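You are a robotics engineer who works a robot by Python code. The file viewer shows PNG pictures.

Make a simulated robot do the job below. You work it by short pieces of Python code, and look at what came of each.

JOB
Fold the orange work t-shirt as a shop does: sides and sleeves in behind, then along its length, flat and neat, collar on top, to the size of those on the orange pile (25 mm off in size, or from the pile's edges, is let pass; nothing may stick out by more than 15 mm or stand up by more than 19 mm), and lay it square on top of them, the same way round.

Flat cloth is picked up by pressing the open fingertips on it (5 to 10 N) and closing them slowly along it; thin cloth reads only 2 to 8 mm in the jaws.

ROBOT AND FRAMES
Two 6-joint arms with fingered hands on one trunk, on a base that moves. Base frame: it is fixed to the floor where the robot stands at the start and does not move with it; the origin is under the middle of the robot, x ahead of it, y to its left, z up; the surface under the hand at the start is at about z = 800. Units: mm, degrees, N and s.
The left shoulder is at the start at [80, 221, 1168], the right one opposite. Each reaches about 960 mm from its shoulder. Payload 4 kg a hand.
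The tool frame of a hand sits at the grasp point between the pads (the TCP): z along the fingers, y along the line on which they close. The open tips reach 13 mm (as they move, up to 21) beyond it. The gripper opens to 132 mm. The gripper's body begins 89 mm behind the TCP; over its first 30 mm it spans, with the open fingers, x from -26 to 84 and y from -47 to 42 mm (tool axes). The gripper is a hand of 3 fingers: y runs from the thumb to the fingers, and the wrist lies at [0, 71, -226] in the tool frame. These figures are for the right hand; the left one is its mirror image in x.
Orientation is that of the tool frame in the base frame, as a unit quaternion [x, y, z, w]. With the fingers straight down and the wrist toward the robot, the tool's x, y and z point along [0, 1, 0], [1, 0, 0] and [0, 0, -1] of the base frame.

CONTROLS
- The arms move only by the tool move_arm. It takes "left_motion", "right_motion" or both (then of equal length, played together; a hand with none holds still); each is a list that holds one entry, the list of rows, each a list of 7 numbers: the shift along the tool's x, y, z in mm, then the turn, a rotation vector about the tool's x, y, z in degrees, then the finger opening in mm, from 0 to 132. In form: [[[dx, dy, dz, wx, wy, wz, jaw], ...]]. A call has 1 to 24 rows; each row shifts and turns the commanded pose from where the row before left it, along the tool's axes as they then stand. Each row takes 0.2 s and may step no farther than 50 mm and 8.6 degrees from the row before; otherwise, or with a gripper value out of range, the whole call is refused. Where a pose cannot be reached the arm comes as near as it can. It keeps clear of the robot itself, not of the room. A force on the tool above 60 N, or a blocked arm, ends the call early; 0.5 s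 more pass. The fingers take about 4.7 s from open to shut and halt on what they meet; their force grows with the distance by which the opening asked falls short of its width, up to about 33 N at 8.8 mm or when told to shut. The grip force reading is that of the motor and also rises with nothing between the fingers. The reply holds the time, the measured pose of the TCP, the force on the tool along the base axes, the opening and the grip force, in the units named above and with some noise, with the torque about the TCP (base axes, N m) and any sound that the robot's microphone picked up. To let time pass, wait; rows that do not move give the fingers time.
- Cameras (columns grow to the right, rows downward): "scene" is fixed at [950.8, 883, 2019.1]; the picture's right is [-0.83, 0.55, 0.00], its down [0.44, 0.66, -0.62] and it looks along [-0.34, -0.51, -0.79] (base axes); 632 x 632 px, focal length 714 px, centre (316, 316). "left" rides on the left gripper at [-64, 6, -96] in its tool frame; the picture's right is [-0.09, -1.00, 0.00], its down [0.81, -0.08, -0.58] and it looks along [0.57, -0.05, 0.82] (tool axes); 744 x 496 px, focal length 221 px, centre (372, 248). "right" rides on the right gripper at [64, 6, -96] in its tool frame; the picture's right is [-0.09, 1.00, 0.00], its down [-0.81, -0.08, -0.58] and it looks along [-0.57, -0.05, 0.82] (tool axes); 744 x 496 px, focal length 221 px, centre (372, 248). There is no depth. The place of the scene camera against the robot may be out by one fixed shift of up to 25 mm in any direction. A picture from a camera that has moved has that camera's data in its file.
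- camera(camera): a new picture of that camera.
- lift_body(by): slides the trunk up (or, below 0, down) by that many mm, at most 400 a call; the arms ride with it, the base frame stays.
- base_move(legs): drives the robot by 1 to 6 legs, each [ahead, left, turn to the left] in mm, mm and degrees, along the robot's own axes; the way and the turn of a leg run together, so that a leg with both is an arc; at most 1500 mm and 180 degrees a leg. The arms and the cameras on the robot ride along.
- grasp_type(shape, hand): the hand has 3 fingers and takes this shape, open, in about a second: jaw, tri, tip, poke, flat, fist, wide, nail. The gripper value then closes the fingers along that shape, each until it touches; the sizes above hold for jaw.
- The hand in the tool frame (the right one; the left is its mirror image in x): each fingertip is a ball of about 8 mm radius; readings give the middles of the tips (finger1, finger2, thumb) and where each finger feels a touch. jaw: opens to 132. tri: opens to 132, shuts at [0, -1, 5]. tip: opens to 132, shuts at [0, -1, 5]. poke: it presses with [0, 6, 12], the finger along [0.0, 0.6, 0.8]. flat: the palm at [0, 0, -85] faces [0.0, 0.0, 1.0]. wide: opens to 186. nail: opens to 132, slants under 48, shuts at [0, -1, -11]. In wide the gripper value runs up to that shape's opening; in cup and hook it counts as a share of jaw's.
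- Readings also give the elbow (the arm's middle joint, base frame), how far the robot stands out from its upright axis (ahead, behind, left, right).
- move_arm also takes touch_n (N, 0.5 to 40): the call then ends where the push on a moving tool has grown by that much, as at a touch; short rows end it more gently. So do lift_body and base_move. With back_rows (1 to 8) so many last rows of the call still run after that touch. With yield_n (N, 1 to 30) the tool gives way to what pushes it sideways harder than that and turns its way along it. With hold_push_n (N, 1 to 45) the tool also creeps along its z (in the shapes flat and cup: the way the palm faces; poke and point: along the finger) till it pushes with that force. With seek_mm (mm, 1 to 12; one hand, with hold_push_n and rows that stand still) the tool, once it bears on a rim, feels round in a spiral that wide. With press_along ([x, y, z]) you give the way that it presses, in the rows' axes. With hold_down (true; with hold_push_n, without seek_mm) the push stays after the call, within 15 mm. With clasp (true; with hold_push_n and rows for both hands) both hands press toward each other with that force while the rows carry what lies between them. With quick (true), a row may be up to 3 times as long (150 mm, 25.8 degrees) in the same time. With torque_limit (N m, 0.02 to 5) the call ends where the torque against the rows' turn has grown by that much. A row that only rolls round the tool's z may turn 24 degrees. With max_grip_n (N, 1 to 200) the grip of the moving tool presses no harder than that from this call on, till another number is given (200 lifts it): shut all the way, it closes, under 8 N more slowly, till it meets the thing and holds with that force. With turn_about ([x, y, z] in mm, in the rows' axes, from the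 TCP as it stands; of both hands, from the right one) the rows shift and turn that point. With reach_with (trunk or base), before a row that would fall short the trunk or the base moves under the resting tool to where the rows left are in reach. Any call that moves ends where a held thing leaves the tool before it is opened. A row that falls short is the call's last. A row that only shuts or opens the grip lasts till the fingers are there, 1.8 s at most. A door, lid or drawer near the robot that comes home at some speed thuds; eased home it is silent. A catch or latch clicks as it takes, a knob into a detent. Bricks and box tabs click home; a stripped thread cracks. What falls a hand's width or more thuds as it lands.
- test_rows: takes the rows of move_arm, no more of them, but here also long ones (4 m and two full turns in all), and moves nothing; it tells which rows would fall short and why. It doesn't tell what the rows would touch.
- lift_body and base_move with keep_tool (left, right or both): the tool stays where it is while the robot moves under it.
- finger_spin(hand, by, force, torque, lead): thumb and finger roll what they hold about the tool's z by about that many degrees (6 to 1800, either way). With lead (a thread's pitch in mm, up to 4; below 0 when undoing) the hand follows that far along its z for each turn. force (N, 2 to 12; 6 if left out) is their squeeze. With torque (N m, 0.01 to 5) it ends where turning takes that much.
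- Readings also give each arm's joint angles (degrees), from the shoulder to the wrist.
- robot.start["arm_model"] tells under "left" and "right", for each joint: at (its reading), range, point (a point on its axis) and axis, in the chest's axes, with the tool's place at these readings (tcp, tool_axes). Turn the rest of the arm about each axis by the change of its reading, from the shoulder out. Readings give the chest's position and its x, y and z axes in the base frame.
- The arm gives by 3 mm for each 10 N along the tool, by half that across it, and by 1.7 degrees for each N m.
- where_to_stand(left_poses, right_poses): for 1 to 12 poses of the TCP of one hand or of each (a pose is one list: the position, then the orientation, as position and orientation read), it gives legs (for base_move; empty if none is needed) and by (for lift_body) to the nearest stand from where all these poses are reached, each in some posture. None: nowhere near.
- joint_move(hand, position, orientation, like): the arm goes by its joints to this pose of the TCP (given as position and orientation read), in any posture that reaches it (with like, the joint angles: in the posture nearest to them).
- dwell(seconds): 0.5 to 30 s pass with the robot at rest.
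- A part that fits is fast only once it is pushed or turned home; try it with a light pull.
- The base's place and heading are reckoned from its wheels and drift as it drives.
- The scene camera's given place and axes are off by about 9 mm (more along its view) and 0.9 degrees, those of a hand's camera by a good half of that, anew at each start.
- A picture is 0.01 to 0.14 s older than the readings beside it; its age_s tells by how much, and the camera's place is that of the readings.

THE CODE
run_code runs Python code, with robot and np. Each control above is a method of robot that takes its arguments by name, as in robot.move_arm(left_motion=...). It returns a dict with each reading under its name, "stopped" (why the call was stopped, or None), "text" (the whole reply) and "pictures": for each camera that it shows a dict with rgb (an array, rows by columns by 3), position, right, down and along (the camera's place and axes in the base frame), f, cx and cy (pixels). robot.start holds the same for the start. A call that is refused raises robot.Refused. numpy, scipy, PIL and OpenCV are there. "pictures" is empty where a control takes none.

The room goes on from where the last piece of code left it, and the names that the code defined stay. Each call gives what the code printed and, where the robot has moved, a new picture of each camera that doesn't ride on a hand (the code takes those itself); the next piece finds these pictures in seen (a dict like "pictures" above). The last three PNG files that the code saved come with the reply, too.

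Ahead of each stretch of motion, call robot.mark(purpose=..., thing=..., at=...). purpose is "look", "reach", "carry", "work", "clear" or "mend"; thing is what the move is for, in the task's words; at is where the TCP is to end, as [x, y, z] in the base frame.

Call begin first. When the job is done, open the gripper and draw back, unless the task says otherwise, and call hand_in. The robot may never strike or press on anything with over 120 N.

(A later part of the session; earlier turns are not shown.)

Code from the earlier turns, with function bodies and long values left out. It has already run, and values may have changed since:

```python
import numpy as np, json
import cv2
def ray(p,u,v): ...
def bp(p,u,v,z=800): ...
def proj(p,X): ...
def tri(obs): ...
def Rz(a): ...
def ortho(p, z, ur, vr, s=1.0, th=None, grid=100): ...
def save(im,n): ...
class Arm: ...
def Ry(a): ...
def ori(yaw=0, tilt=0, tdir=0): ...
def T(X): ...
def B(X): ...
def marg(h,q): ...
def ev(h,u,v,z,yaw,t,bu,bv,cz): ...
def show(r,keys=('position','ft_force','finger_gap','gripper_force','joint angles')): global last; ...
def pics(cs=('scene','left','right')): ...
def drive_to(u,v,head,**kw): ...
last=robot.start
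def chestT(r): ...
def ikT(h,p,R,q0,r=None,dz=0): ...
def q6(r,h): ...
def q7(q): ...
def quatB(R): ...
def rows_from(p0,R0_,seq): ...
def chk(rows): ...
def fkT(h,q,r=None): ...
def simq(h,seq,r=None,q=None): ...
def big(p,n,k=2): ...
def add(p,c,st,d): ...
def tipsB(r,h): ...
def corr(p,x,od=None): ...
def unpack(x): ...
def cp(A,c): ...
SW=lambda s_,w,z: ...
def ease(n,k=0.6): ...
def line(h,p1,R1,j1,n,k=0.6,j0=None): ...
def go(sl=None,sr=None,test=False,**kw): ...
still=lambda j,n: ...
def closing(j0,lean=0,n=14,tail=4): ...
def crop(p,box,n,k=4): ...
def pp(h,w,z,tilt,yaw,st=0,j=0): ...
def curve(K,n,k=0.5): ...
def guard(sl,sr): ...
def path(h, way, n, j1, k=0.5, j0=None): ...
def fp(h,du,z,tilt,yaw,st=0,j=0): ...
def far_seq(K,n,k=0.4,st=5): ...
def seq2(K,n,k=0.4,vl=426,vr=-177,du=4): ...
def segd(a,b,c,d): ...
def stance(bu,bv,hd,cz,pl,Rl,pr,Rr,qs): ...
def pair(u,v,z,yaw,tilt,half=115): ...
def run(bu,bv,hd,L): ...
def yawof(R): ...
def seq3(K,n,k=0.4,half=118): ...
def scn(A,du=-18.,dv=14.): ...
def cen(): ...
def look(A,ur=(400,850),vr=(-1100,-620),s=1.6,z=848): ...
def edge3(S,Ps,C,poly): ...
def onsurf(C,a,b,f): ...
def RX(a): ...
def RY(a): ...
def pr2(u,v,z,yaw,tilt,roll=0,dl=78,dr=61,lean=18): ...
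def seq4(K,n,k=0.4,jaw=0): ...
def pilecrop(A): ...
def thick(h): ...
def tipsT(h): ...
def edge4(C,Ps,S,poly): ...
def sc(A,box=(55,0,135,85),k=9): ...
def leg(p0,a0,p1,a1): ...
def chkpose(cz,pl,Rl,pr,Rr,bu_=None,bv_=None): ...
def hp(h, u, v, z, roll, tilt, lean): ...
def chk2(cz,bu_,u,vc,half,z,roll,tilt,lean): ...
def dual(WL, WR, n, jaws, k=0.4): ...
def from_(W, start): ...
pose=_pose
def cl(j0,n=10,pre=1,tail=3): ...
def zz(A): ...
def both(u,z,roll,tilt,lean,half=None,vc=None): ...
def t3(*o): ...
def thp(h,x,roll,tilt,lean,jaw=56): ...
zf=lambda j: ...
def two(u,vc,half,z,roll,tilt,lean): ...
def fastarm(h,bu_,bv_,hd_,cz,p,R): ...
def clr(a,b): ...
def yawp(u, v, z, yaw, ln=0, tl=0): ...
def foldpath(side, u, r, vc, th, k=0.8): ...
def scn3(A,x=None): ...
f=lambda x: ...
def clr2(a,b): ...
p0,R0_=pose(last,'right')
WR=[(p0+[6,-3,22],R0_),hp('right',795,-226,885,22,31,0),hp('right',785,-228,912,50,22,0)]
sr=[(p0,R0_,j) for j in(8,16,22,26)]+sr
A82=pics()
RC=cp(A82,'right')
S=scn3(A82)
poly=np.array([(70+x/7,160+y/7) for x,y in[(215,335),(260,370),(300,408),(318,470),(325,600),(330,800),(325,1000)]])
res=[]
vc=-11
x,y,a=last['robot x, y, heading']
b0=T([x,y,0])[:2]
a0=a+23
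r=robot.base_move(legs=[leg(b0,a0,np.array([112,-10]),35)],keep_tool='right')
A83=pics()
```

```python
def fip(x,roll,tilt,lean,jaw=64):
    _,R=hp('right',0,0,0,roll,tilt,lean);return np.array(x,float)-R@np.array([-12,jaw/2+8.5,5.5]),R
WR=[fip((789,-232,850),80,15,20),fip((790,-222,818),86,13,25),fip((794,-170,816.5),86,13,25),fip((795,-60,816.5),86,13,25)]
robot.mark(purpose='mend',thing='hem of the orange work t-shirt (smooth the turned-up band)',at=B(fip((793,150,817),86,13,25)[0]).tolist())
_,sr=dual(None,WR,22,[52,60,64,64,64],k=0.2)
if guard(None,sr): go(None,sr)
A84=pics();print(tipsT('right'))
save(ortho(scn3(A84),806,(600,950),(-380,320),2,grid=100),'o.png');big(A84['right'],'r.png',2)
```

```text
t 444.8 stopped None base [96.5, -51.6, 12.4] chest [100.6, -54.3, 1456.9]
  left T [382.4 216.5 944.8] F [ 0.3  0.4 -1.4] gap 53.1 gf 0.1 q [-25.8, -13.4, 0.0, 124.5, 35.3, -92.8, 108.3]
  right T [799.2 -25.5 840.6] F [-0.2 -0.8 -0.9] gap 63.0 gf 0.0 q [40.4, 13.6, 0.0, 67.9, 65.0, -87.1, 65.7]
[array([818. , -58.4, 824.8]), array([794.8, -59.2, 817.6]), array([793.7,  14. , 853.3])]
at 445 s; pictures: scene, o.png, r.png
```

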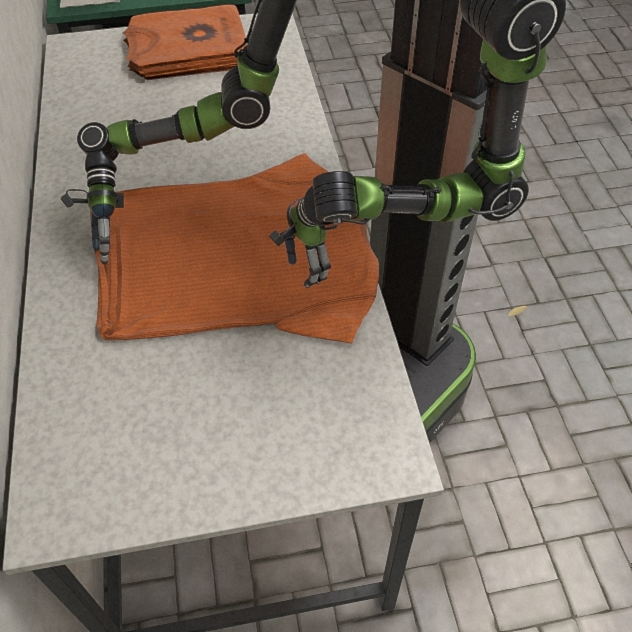

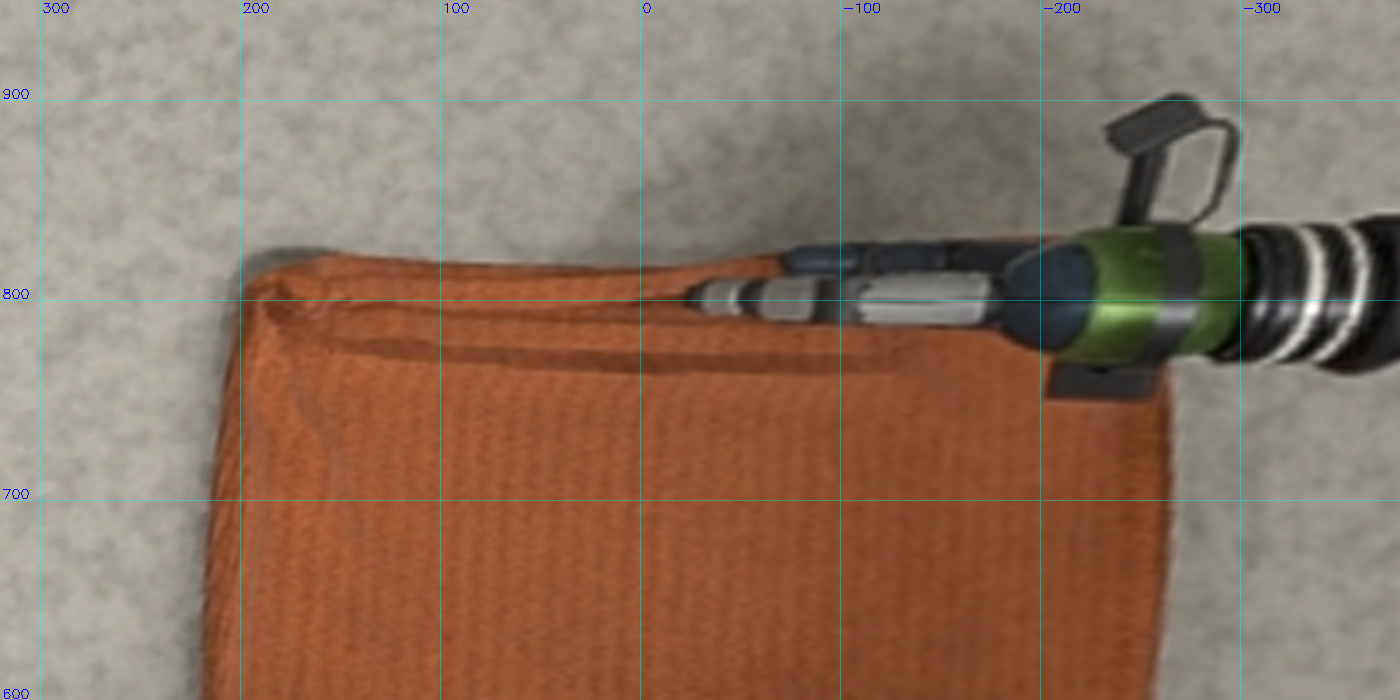

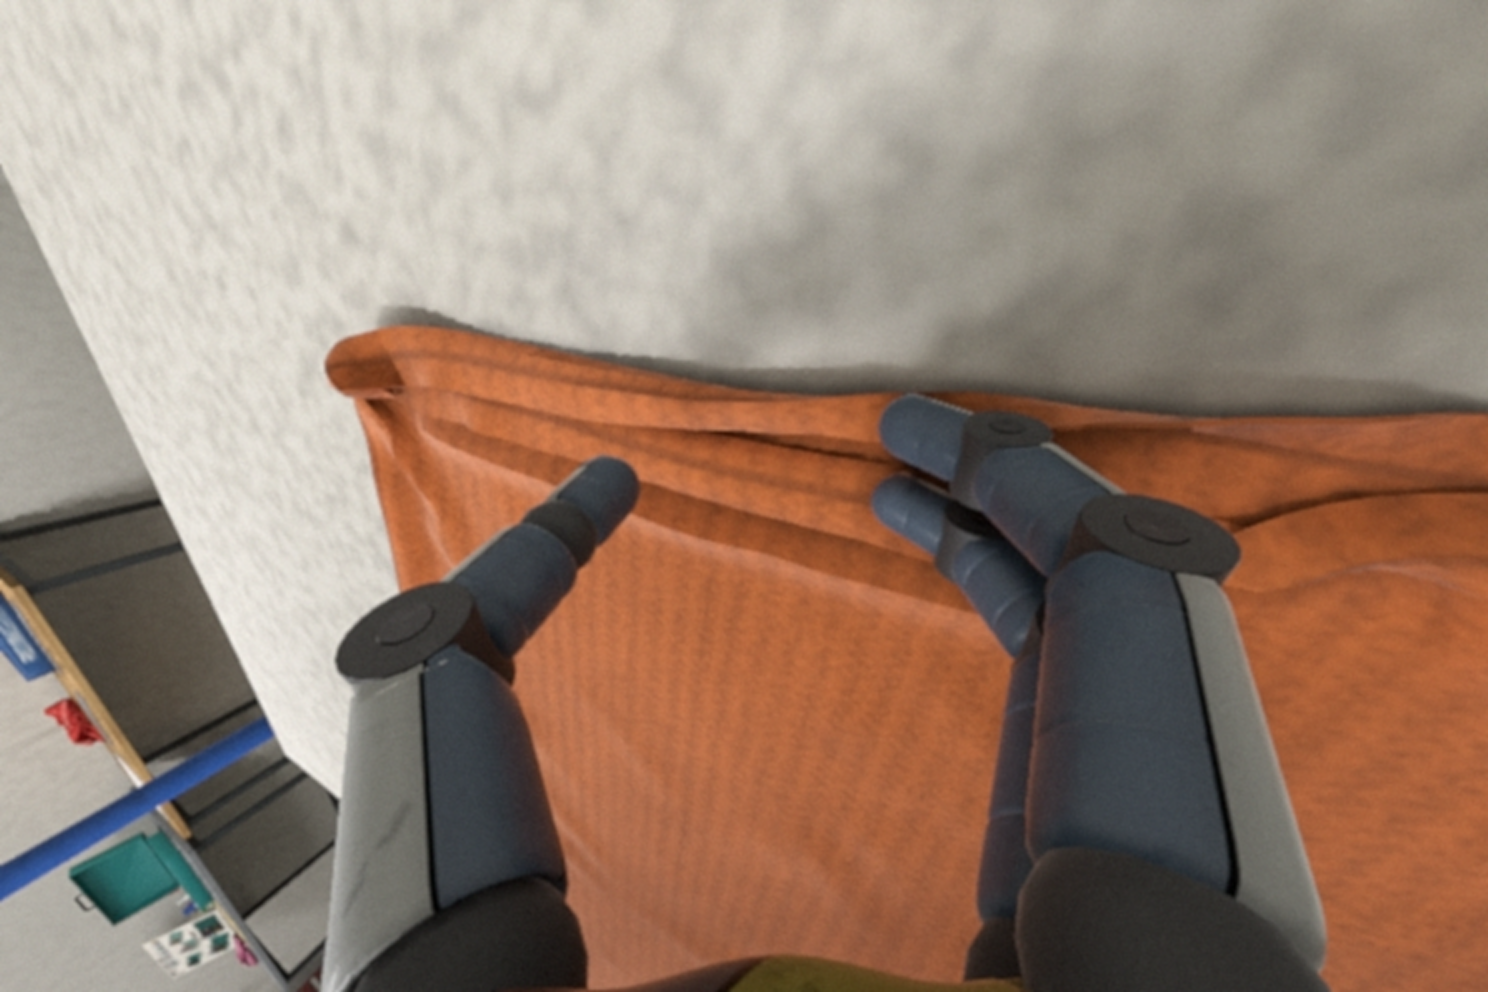

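```python
WR=[hp('right',800,10,868,87,12,20),hp('right',792,165,880,90,8,8)]
robot.mark(purpose='reach',thing='left hem corner of the orange work t-shirt',at=B([795,190,820]).tolist())
_,sr=dual(None,WR,10,60,k=0.35)
if guard(None,sr): go(None,sr)
A85=pics()
save(ortho(scn3(A85),806,(600,950),(-380,320),2,grid=100),'o.png');crop(A85['right'],(130,60,640,400),'r.png',3)
```

```text
t 447.3 stopped None base [96.5, -51.6, 12.4] chest [101.1, -53.6, 1456.9]
  left T [382.1 216.9 944.8] F [-0.2  0.2 -1.2] gap 53.1 gf 0.0 q [-25.8, -13.4, 0.0, 124.5, 35.3, -92.8, 108.3]
  right T [792.4 165.8 881.2] F [ 0.6  0.1 -1.5] gap 59.4 gf 0.1 q [10.8, 18.5, 0.0, 74.5, 42.6, -67.8, 104.6]
at 447 s; pictures: scene, o.png, r.png
```

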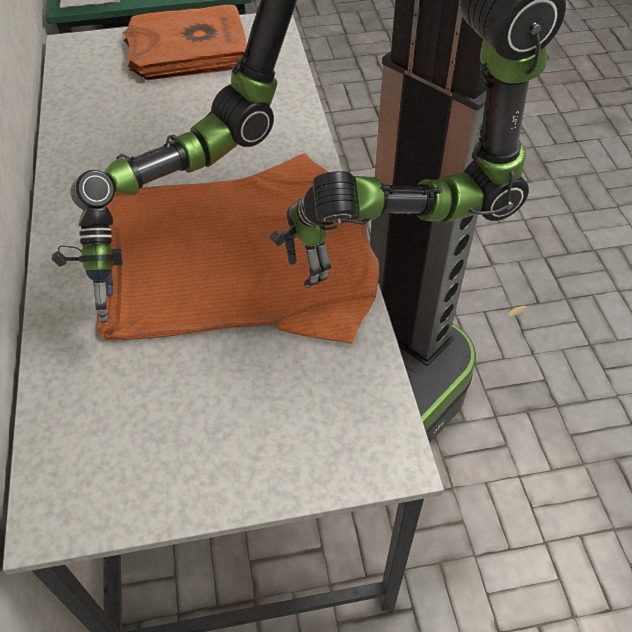

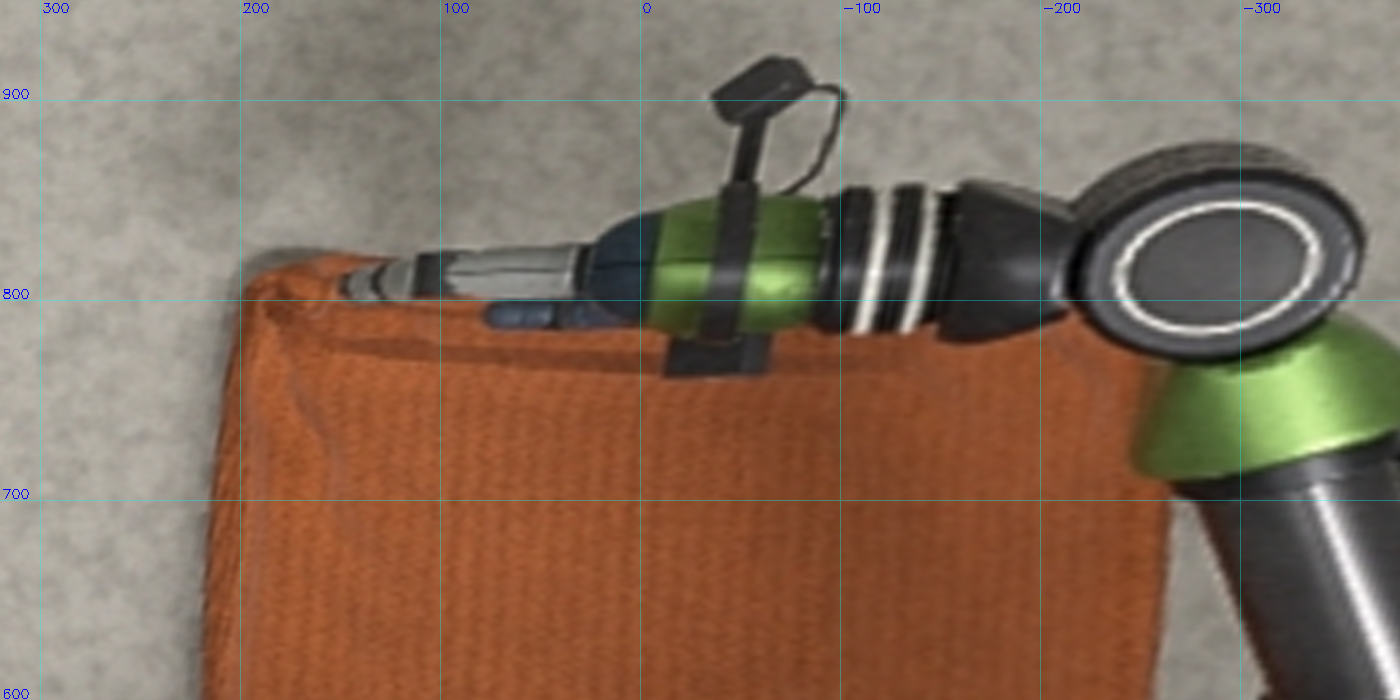

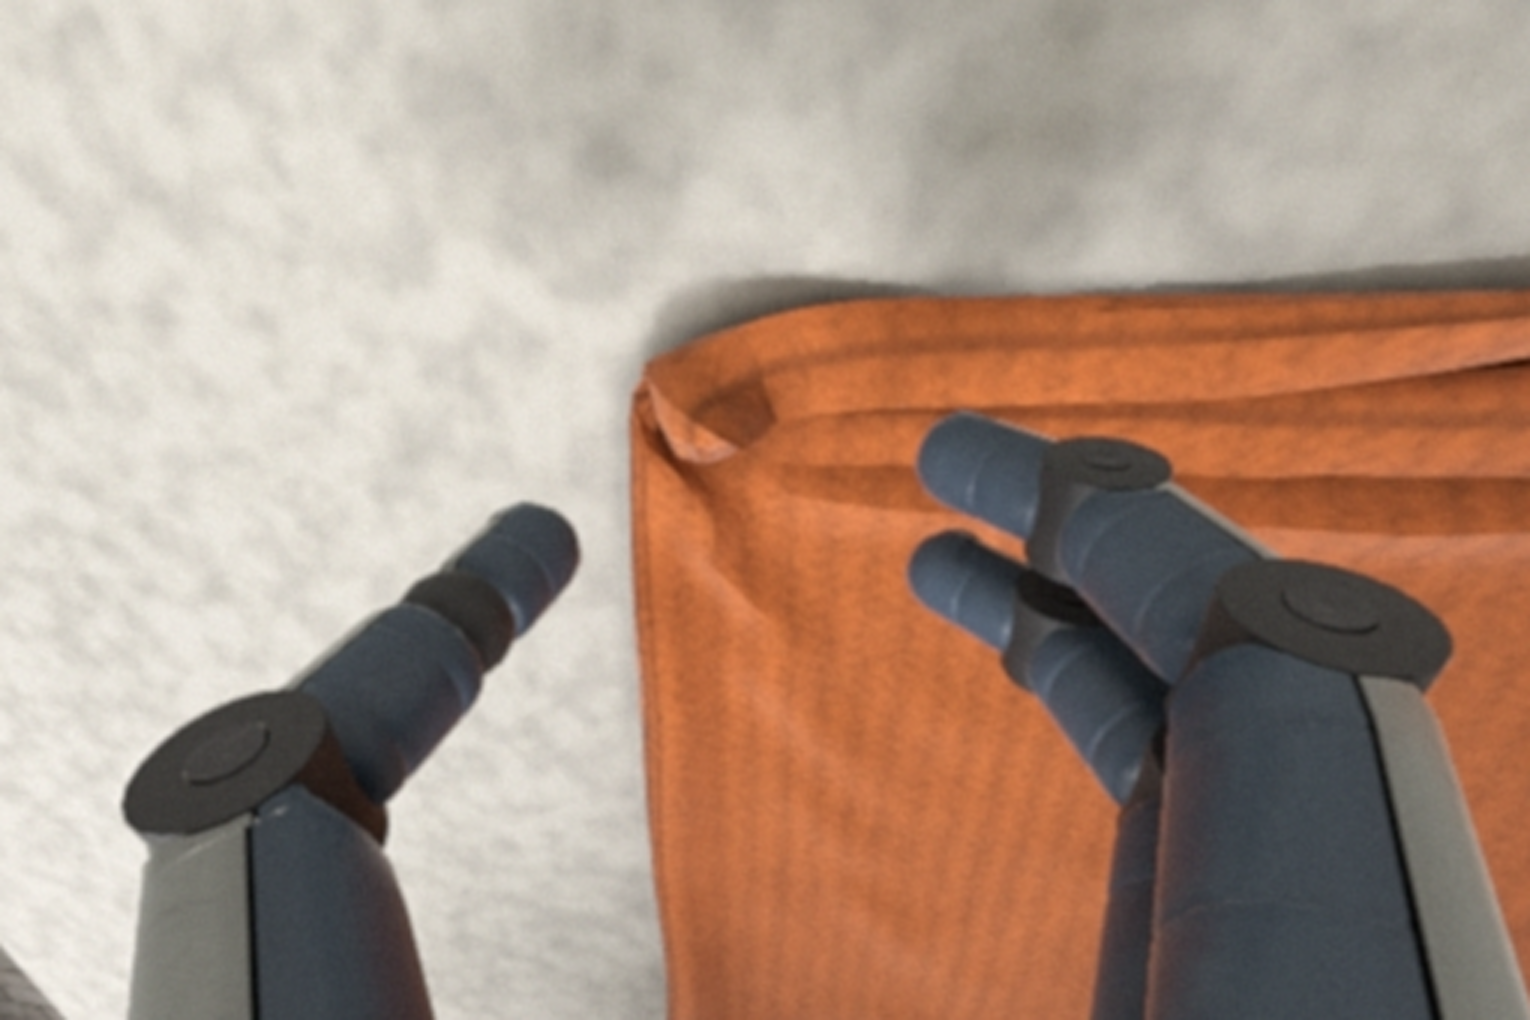

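```python
R5=cp(A85,'right');R4=cp(A84,'right');S=scn3(A85)
crop(A84['right'],(140,140,290,240),'a.png',9);crop(A85['right'],(320,150,440,240),'b.png',10)
im=np.vstack([cv2.resize(A84['right']['rgb'][140:240,140:280],None,fx=9,fy=9,interpolation=cv2.INTER_CUBIC),cv2.resize(A85['right']['rgb'][145:235,310:450],None,fx=9,fy=9,interpolation=cv2.INTER_CUBIC)]);save(im,'a.png')
print(T(R5['position']),T(R4['position']))
poly=np.array([(x/2,y/2) for x,y in[(328,370),(345,393),(375,400),(402,392),(470,398),(600,422),(720,430)]])
for o in edge4(R5,[(130+x/3,60+y/3) for x,y in[(648,372),(680,455),(715,461),(738,450),(790,416),(900,408),(1050,404),(1300,385)]],R4,poly): print(o)
poly=np.array([(x/2,y/2) for x,y in[(328,365),(345,340),(400,324),(470,330),(600,368),(720,392),(800,394)]])
for o in edge4(R5,[(130+x/3,60+y/3) for x,y in[(650,362),(750,320),(850,300),(1050,296),(1300,291)]],R4,poly): print(o)
```

```text
[842.7 148.4 984.8] [842.3 -64.6 940.9]
(array([813., 196., 825.]), np.float64(12.7))
(array([787., 194., 810.]), np.float64(0.1))
(array([788., 182., 820.]), np.float64(0.6))
(array([791., 176., 819.]), np.float64(0.0))
(array([805., 160., 844.]), np.float64(0.2))
(array([809., 138., 853.]), np.float64(0.2))
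(array([799., 101., 818.]), np.float64(0.0))
(array([805.,  59., 834.]), np.float64(0.0))
(array([814., 196., 819.]), np.float64(0.1))
(array([814., 180., 746.]), np.float64(0.0))
(array([825., 147., 813.]), np.float64(0.0))
(array([827., 112., 848.]), np.float64(0.0))
(array([828.,  83., 869.]), np.float64(0.0))
at 447 s; pictures: b.png, a.png
```

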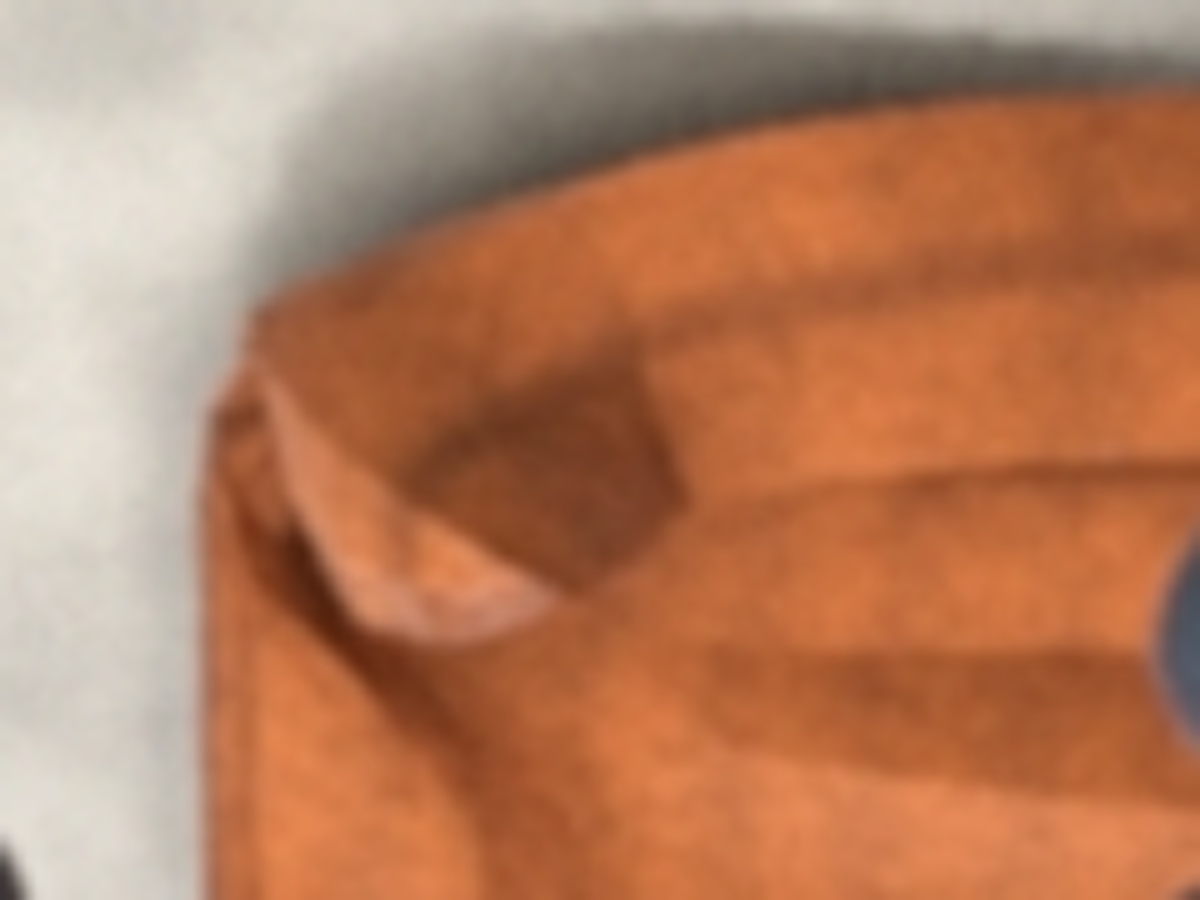

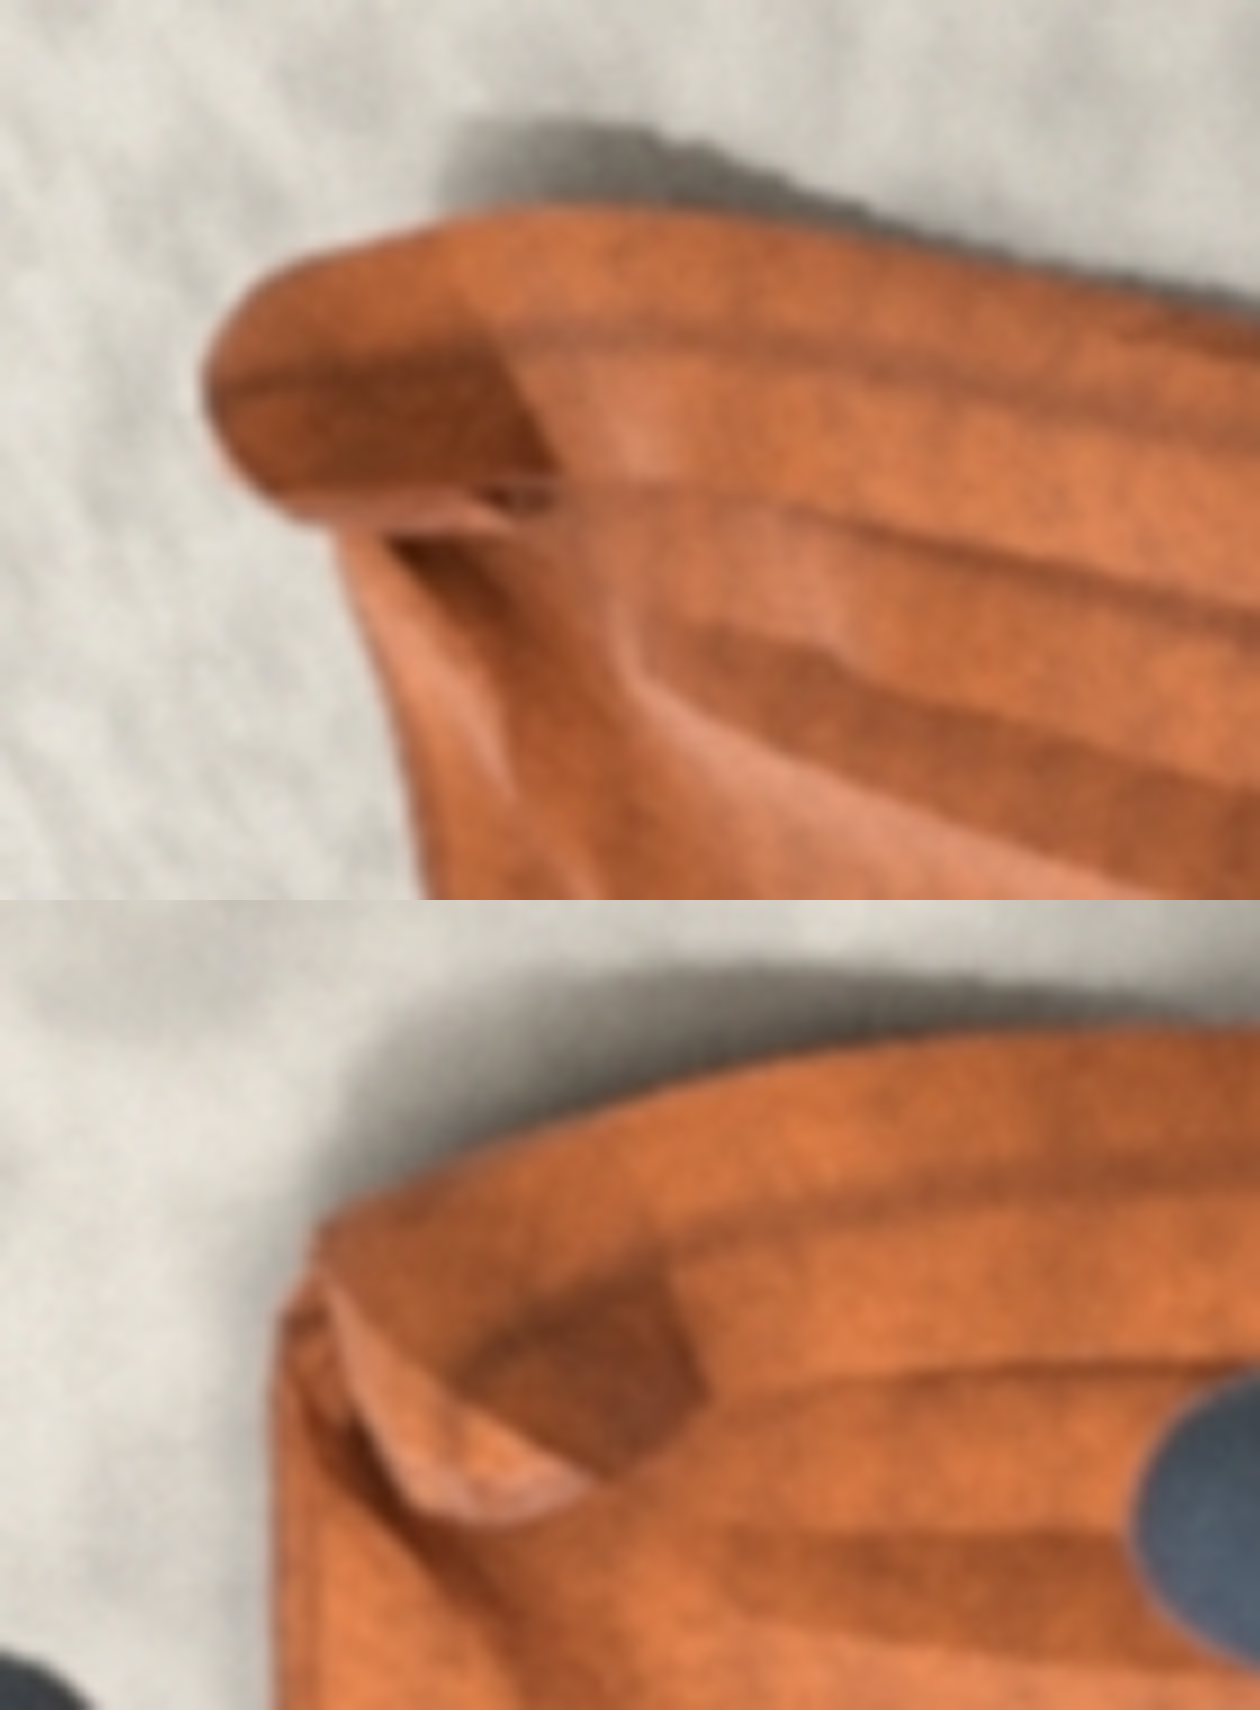

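```python
a=lambda x,y:(R4,140+x/9,140+y/9);b=lambda x,y:(R5,310+x/9,145+(y-900)/9)
for n,pa,pb in[('stitch top',(205,398),(450,1385)),('edge top',(290,505),(610,1480)),('edge foot',(562,475),(708,1392)),('stitch foot',(495,340),(668,1255)),('hinge',(290,268),(330,1230))]:
    print(n,t3(a(*pa),b(*pb)))
```

```text
stitch top (array([804.3, 184. , 834.8]), [array([0. , 0.3]), array([-0. , -0.4])])
edge top (array([796.1, 171.8, 835.8]), [array([ 0. , -0.2]), array([0. , 0.2])])
edge foot (array([797.1, 166.1, 814.4]), [array([ 0. , -0.1]), array([0. , 0.1])])
stitch foot (array([809.9, 168.6, 816.4]), [array([0. , 0.6]), array([-0.1, -0.7])])
hinge (array([814.2, 196.6, 819.2]), [array([0.1, 0.8]), array([-0.1, -1. ])])
at 447 s; pictures: none, as the robot has not moved
```

```python
WR=[hp('right',798,177,852,90,4,3),hp('right',799,180,831,90,2,0)]
robot.mark(purpose='reach',thing='left hem corner of the orange work t-shirt',at=B(WR[-1][0]).tolist())
_,sr=dual(None,WR,6,[60,50,46],k=0.4)
p,R=sr[-1][:2]
sr=sr+[(p,R,j) for j in np.linspace(40,0,8)]+[(p,R,0)]*2
if guard(None,sr):
    go(None,sr);print(thick('right'))
    A86=pics();crop(A86['right'],(230,100,540,330),'r.png',4)
```

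```text
t 452.3 stopped None base [96.5, -51.6, 12.4] chest [101.2, -53.7, 1456.9]
  left T [382.2 216.8 944.8] F [ 0.1  0.4 -1.4] gap 53.1 gf 0.2 q [-25.8, -13.5, 0.0, 124.6, 35.3, -92.8, 108.3]
  right T [798.8 180.  831.3] F [0.5 0.2 0.1] gap 7.7 gf 33.0 q [7.9, 28.5, 0.0, 53.1, 38.2, -63.8, 105.9]
[(np.float64(12.5), 0.6), (np.float64(-12.0), -3.2)]
at 452 s; pictures: scene, r.png
```

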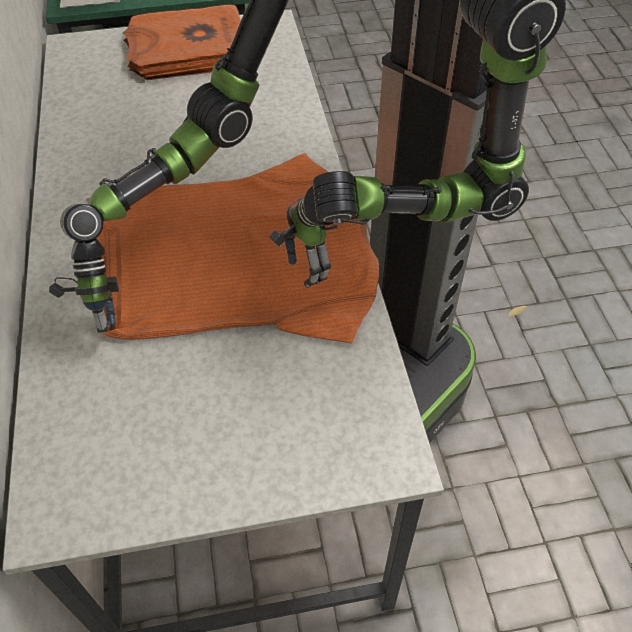

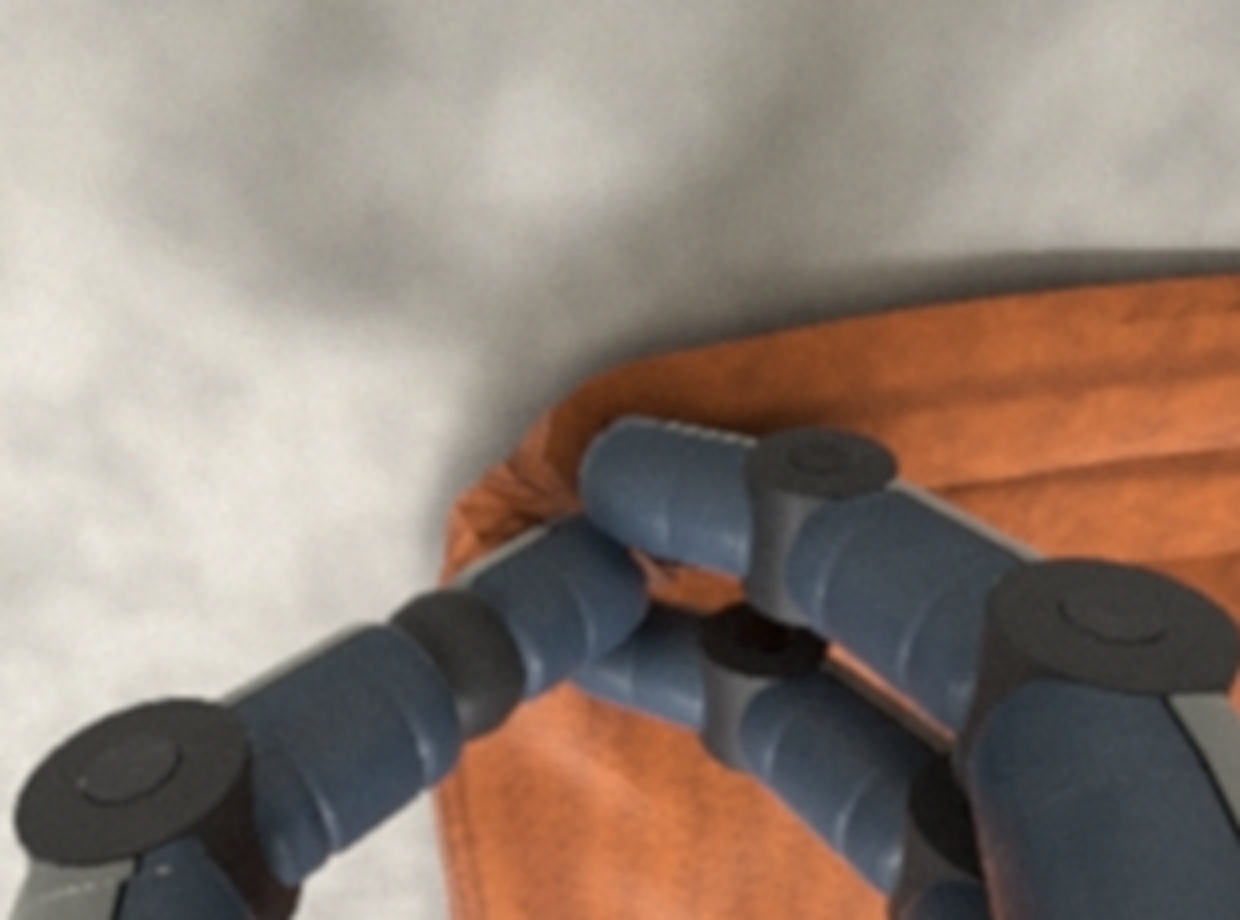

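```python
WR=[hp('right',818,196,858,90,9,6),hp('right',846,226,850,90,16,14),hp('right',850,232,834,90,17,15)]
robot.mark(purpose='mend',thing='hem of the orange work t-shirt (draw the curled corner out)',at=B(WR[-1][0]).tolist())
_,sr=dual(None,WR,10,0,k=0.35)
if guard(None,sr): go(None,sr)
A87=pics();print(thick('right'))
save(ortho(scn3(A87),806,(50,950),(-480,480),1.4,grid=100),'o.png');big(A87['right'],'r.png',2)
```

```text
t 454.9 stopped None base [96.5, -51.6, 12.4] chest [101.2, -53.7, 1456.9]
  left T [382.1 216.6 944.8] F [ 0.1  0.3 -1.1] gap 53.1 gf 0.1 q [-25.8, -13.5, 0.0, 124.6, 35.3, -92.8, 108.3]
  right T [850.2 232.4 833.3] F [ 0.6 -0.6 -0.3] gap 5.4 gf 32.8 q [8.1, 30.8, 0.0, 43.4, 59.4, -48.2, 78.0]
[(np.float64(11.6), -1.2), (np.float64(-12.0), -3.4)]
at 455 s; pictures: scene, o.png, r.png
```

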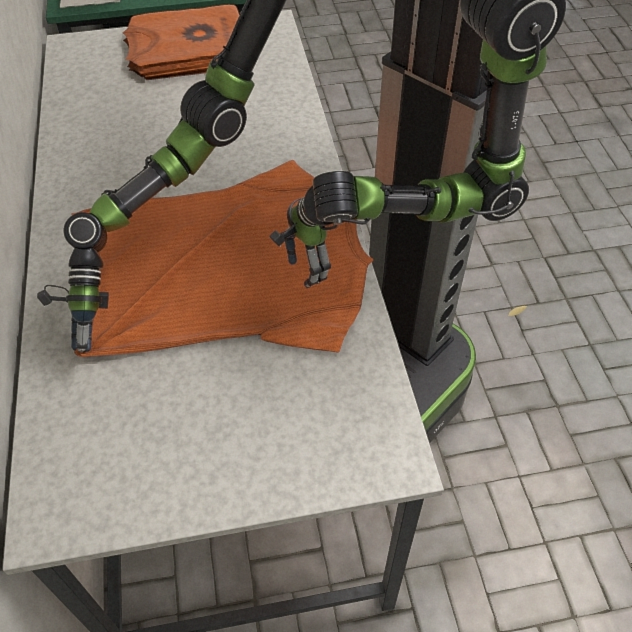

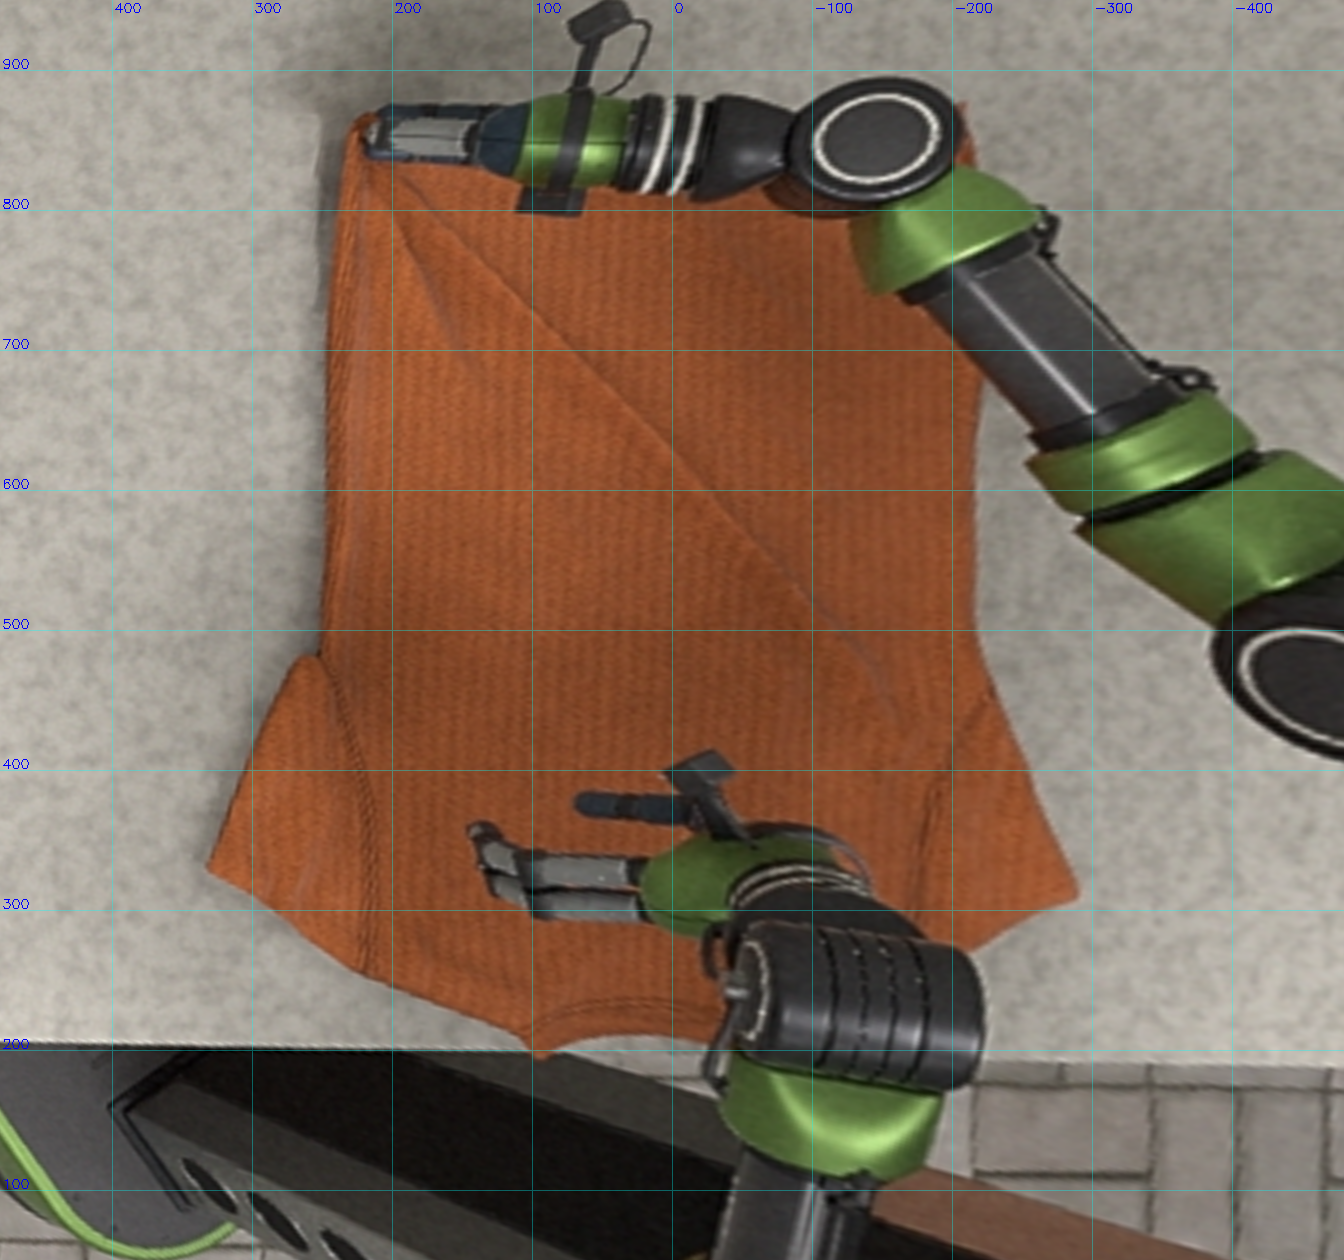

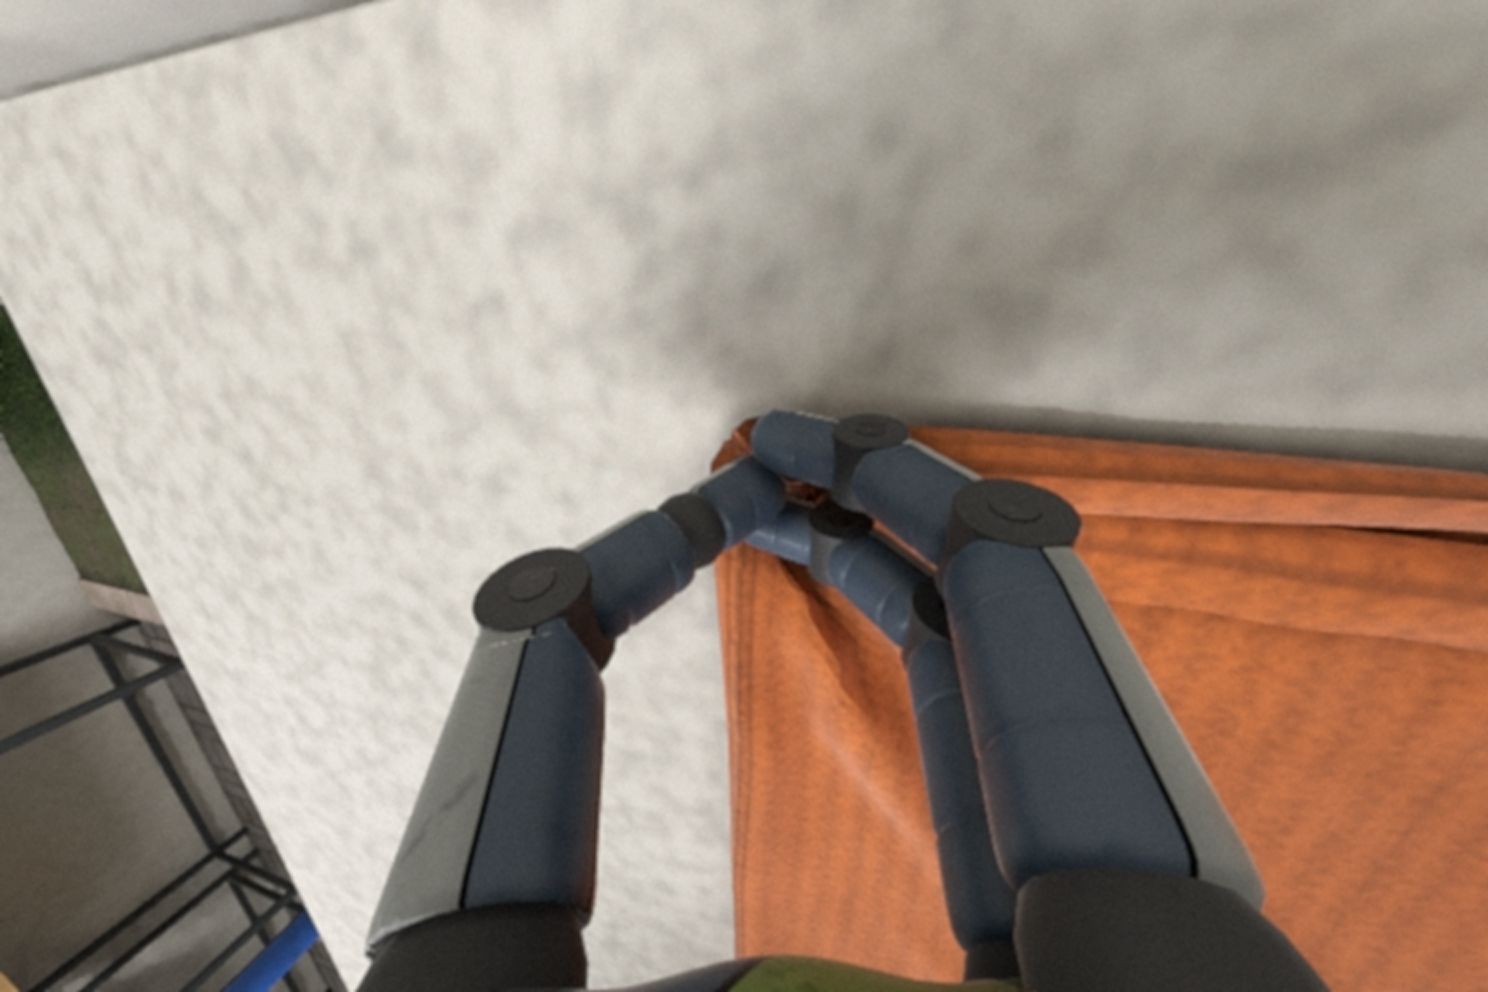

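```python
p0,R0_=pose(last,'right')
WR=[(p0+[0,0,22],R0_),hp('right',825,205,878,90,16,8),hp('right',790,178,870,90,14,2)]
robot.mark(purpose='mend',thing='hem of the orange work t-shirt (sweep the turned-up band out)',at=B([895,185,822]).tolist())
_,sr=dual(None,WR,10,[26,38,55,70],k=0.3)
sr=[(p0,R0_,j) for j in(8,16,22,26)]+sr
if guard(None,sr): go(None,sr)
A88=pics()
save(ortho(scn3(A88),806,(600,950),(-380,320),2,grid=100),'o.png');crop(A88['right'],(130,0,744,400),'r.png',2.5)
```

```text
t 459.2 stopped None base [96.5, -51.6, 12.4] chest [100.7, -53.7, 1456.9]
  left T [382.  216.7 944.8] F [ 0.2  0.4 -1.3] gap 53.1 gf 0.1 q [-25.8, -13.4, 0.0, 124.5, 35.3, -92.8, 108.3]
  right T [790.1 177.9 871.1] F [ 1.1  0.5 -0.6] gap 69.3 gf 0.1 q [5.8, 17.6, 0.0, 75.0, 33.3, -62.3, 107.5]
at 459 s; pictures: scene, o.png, r.png
```

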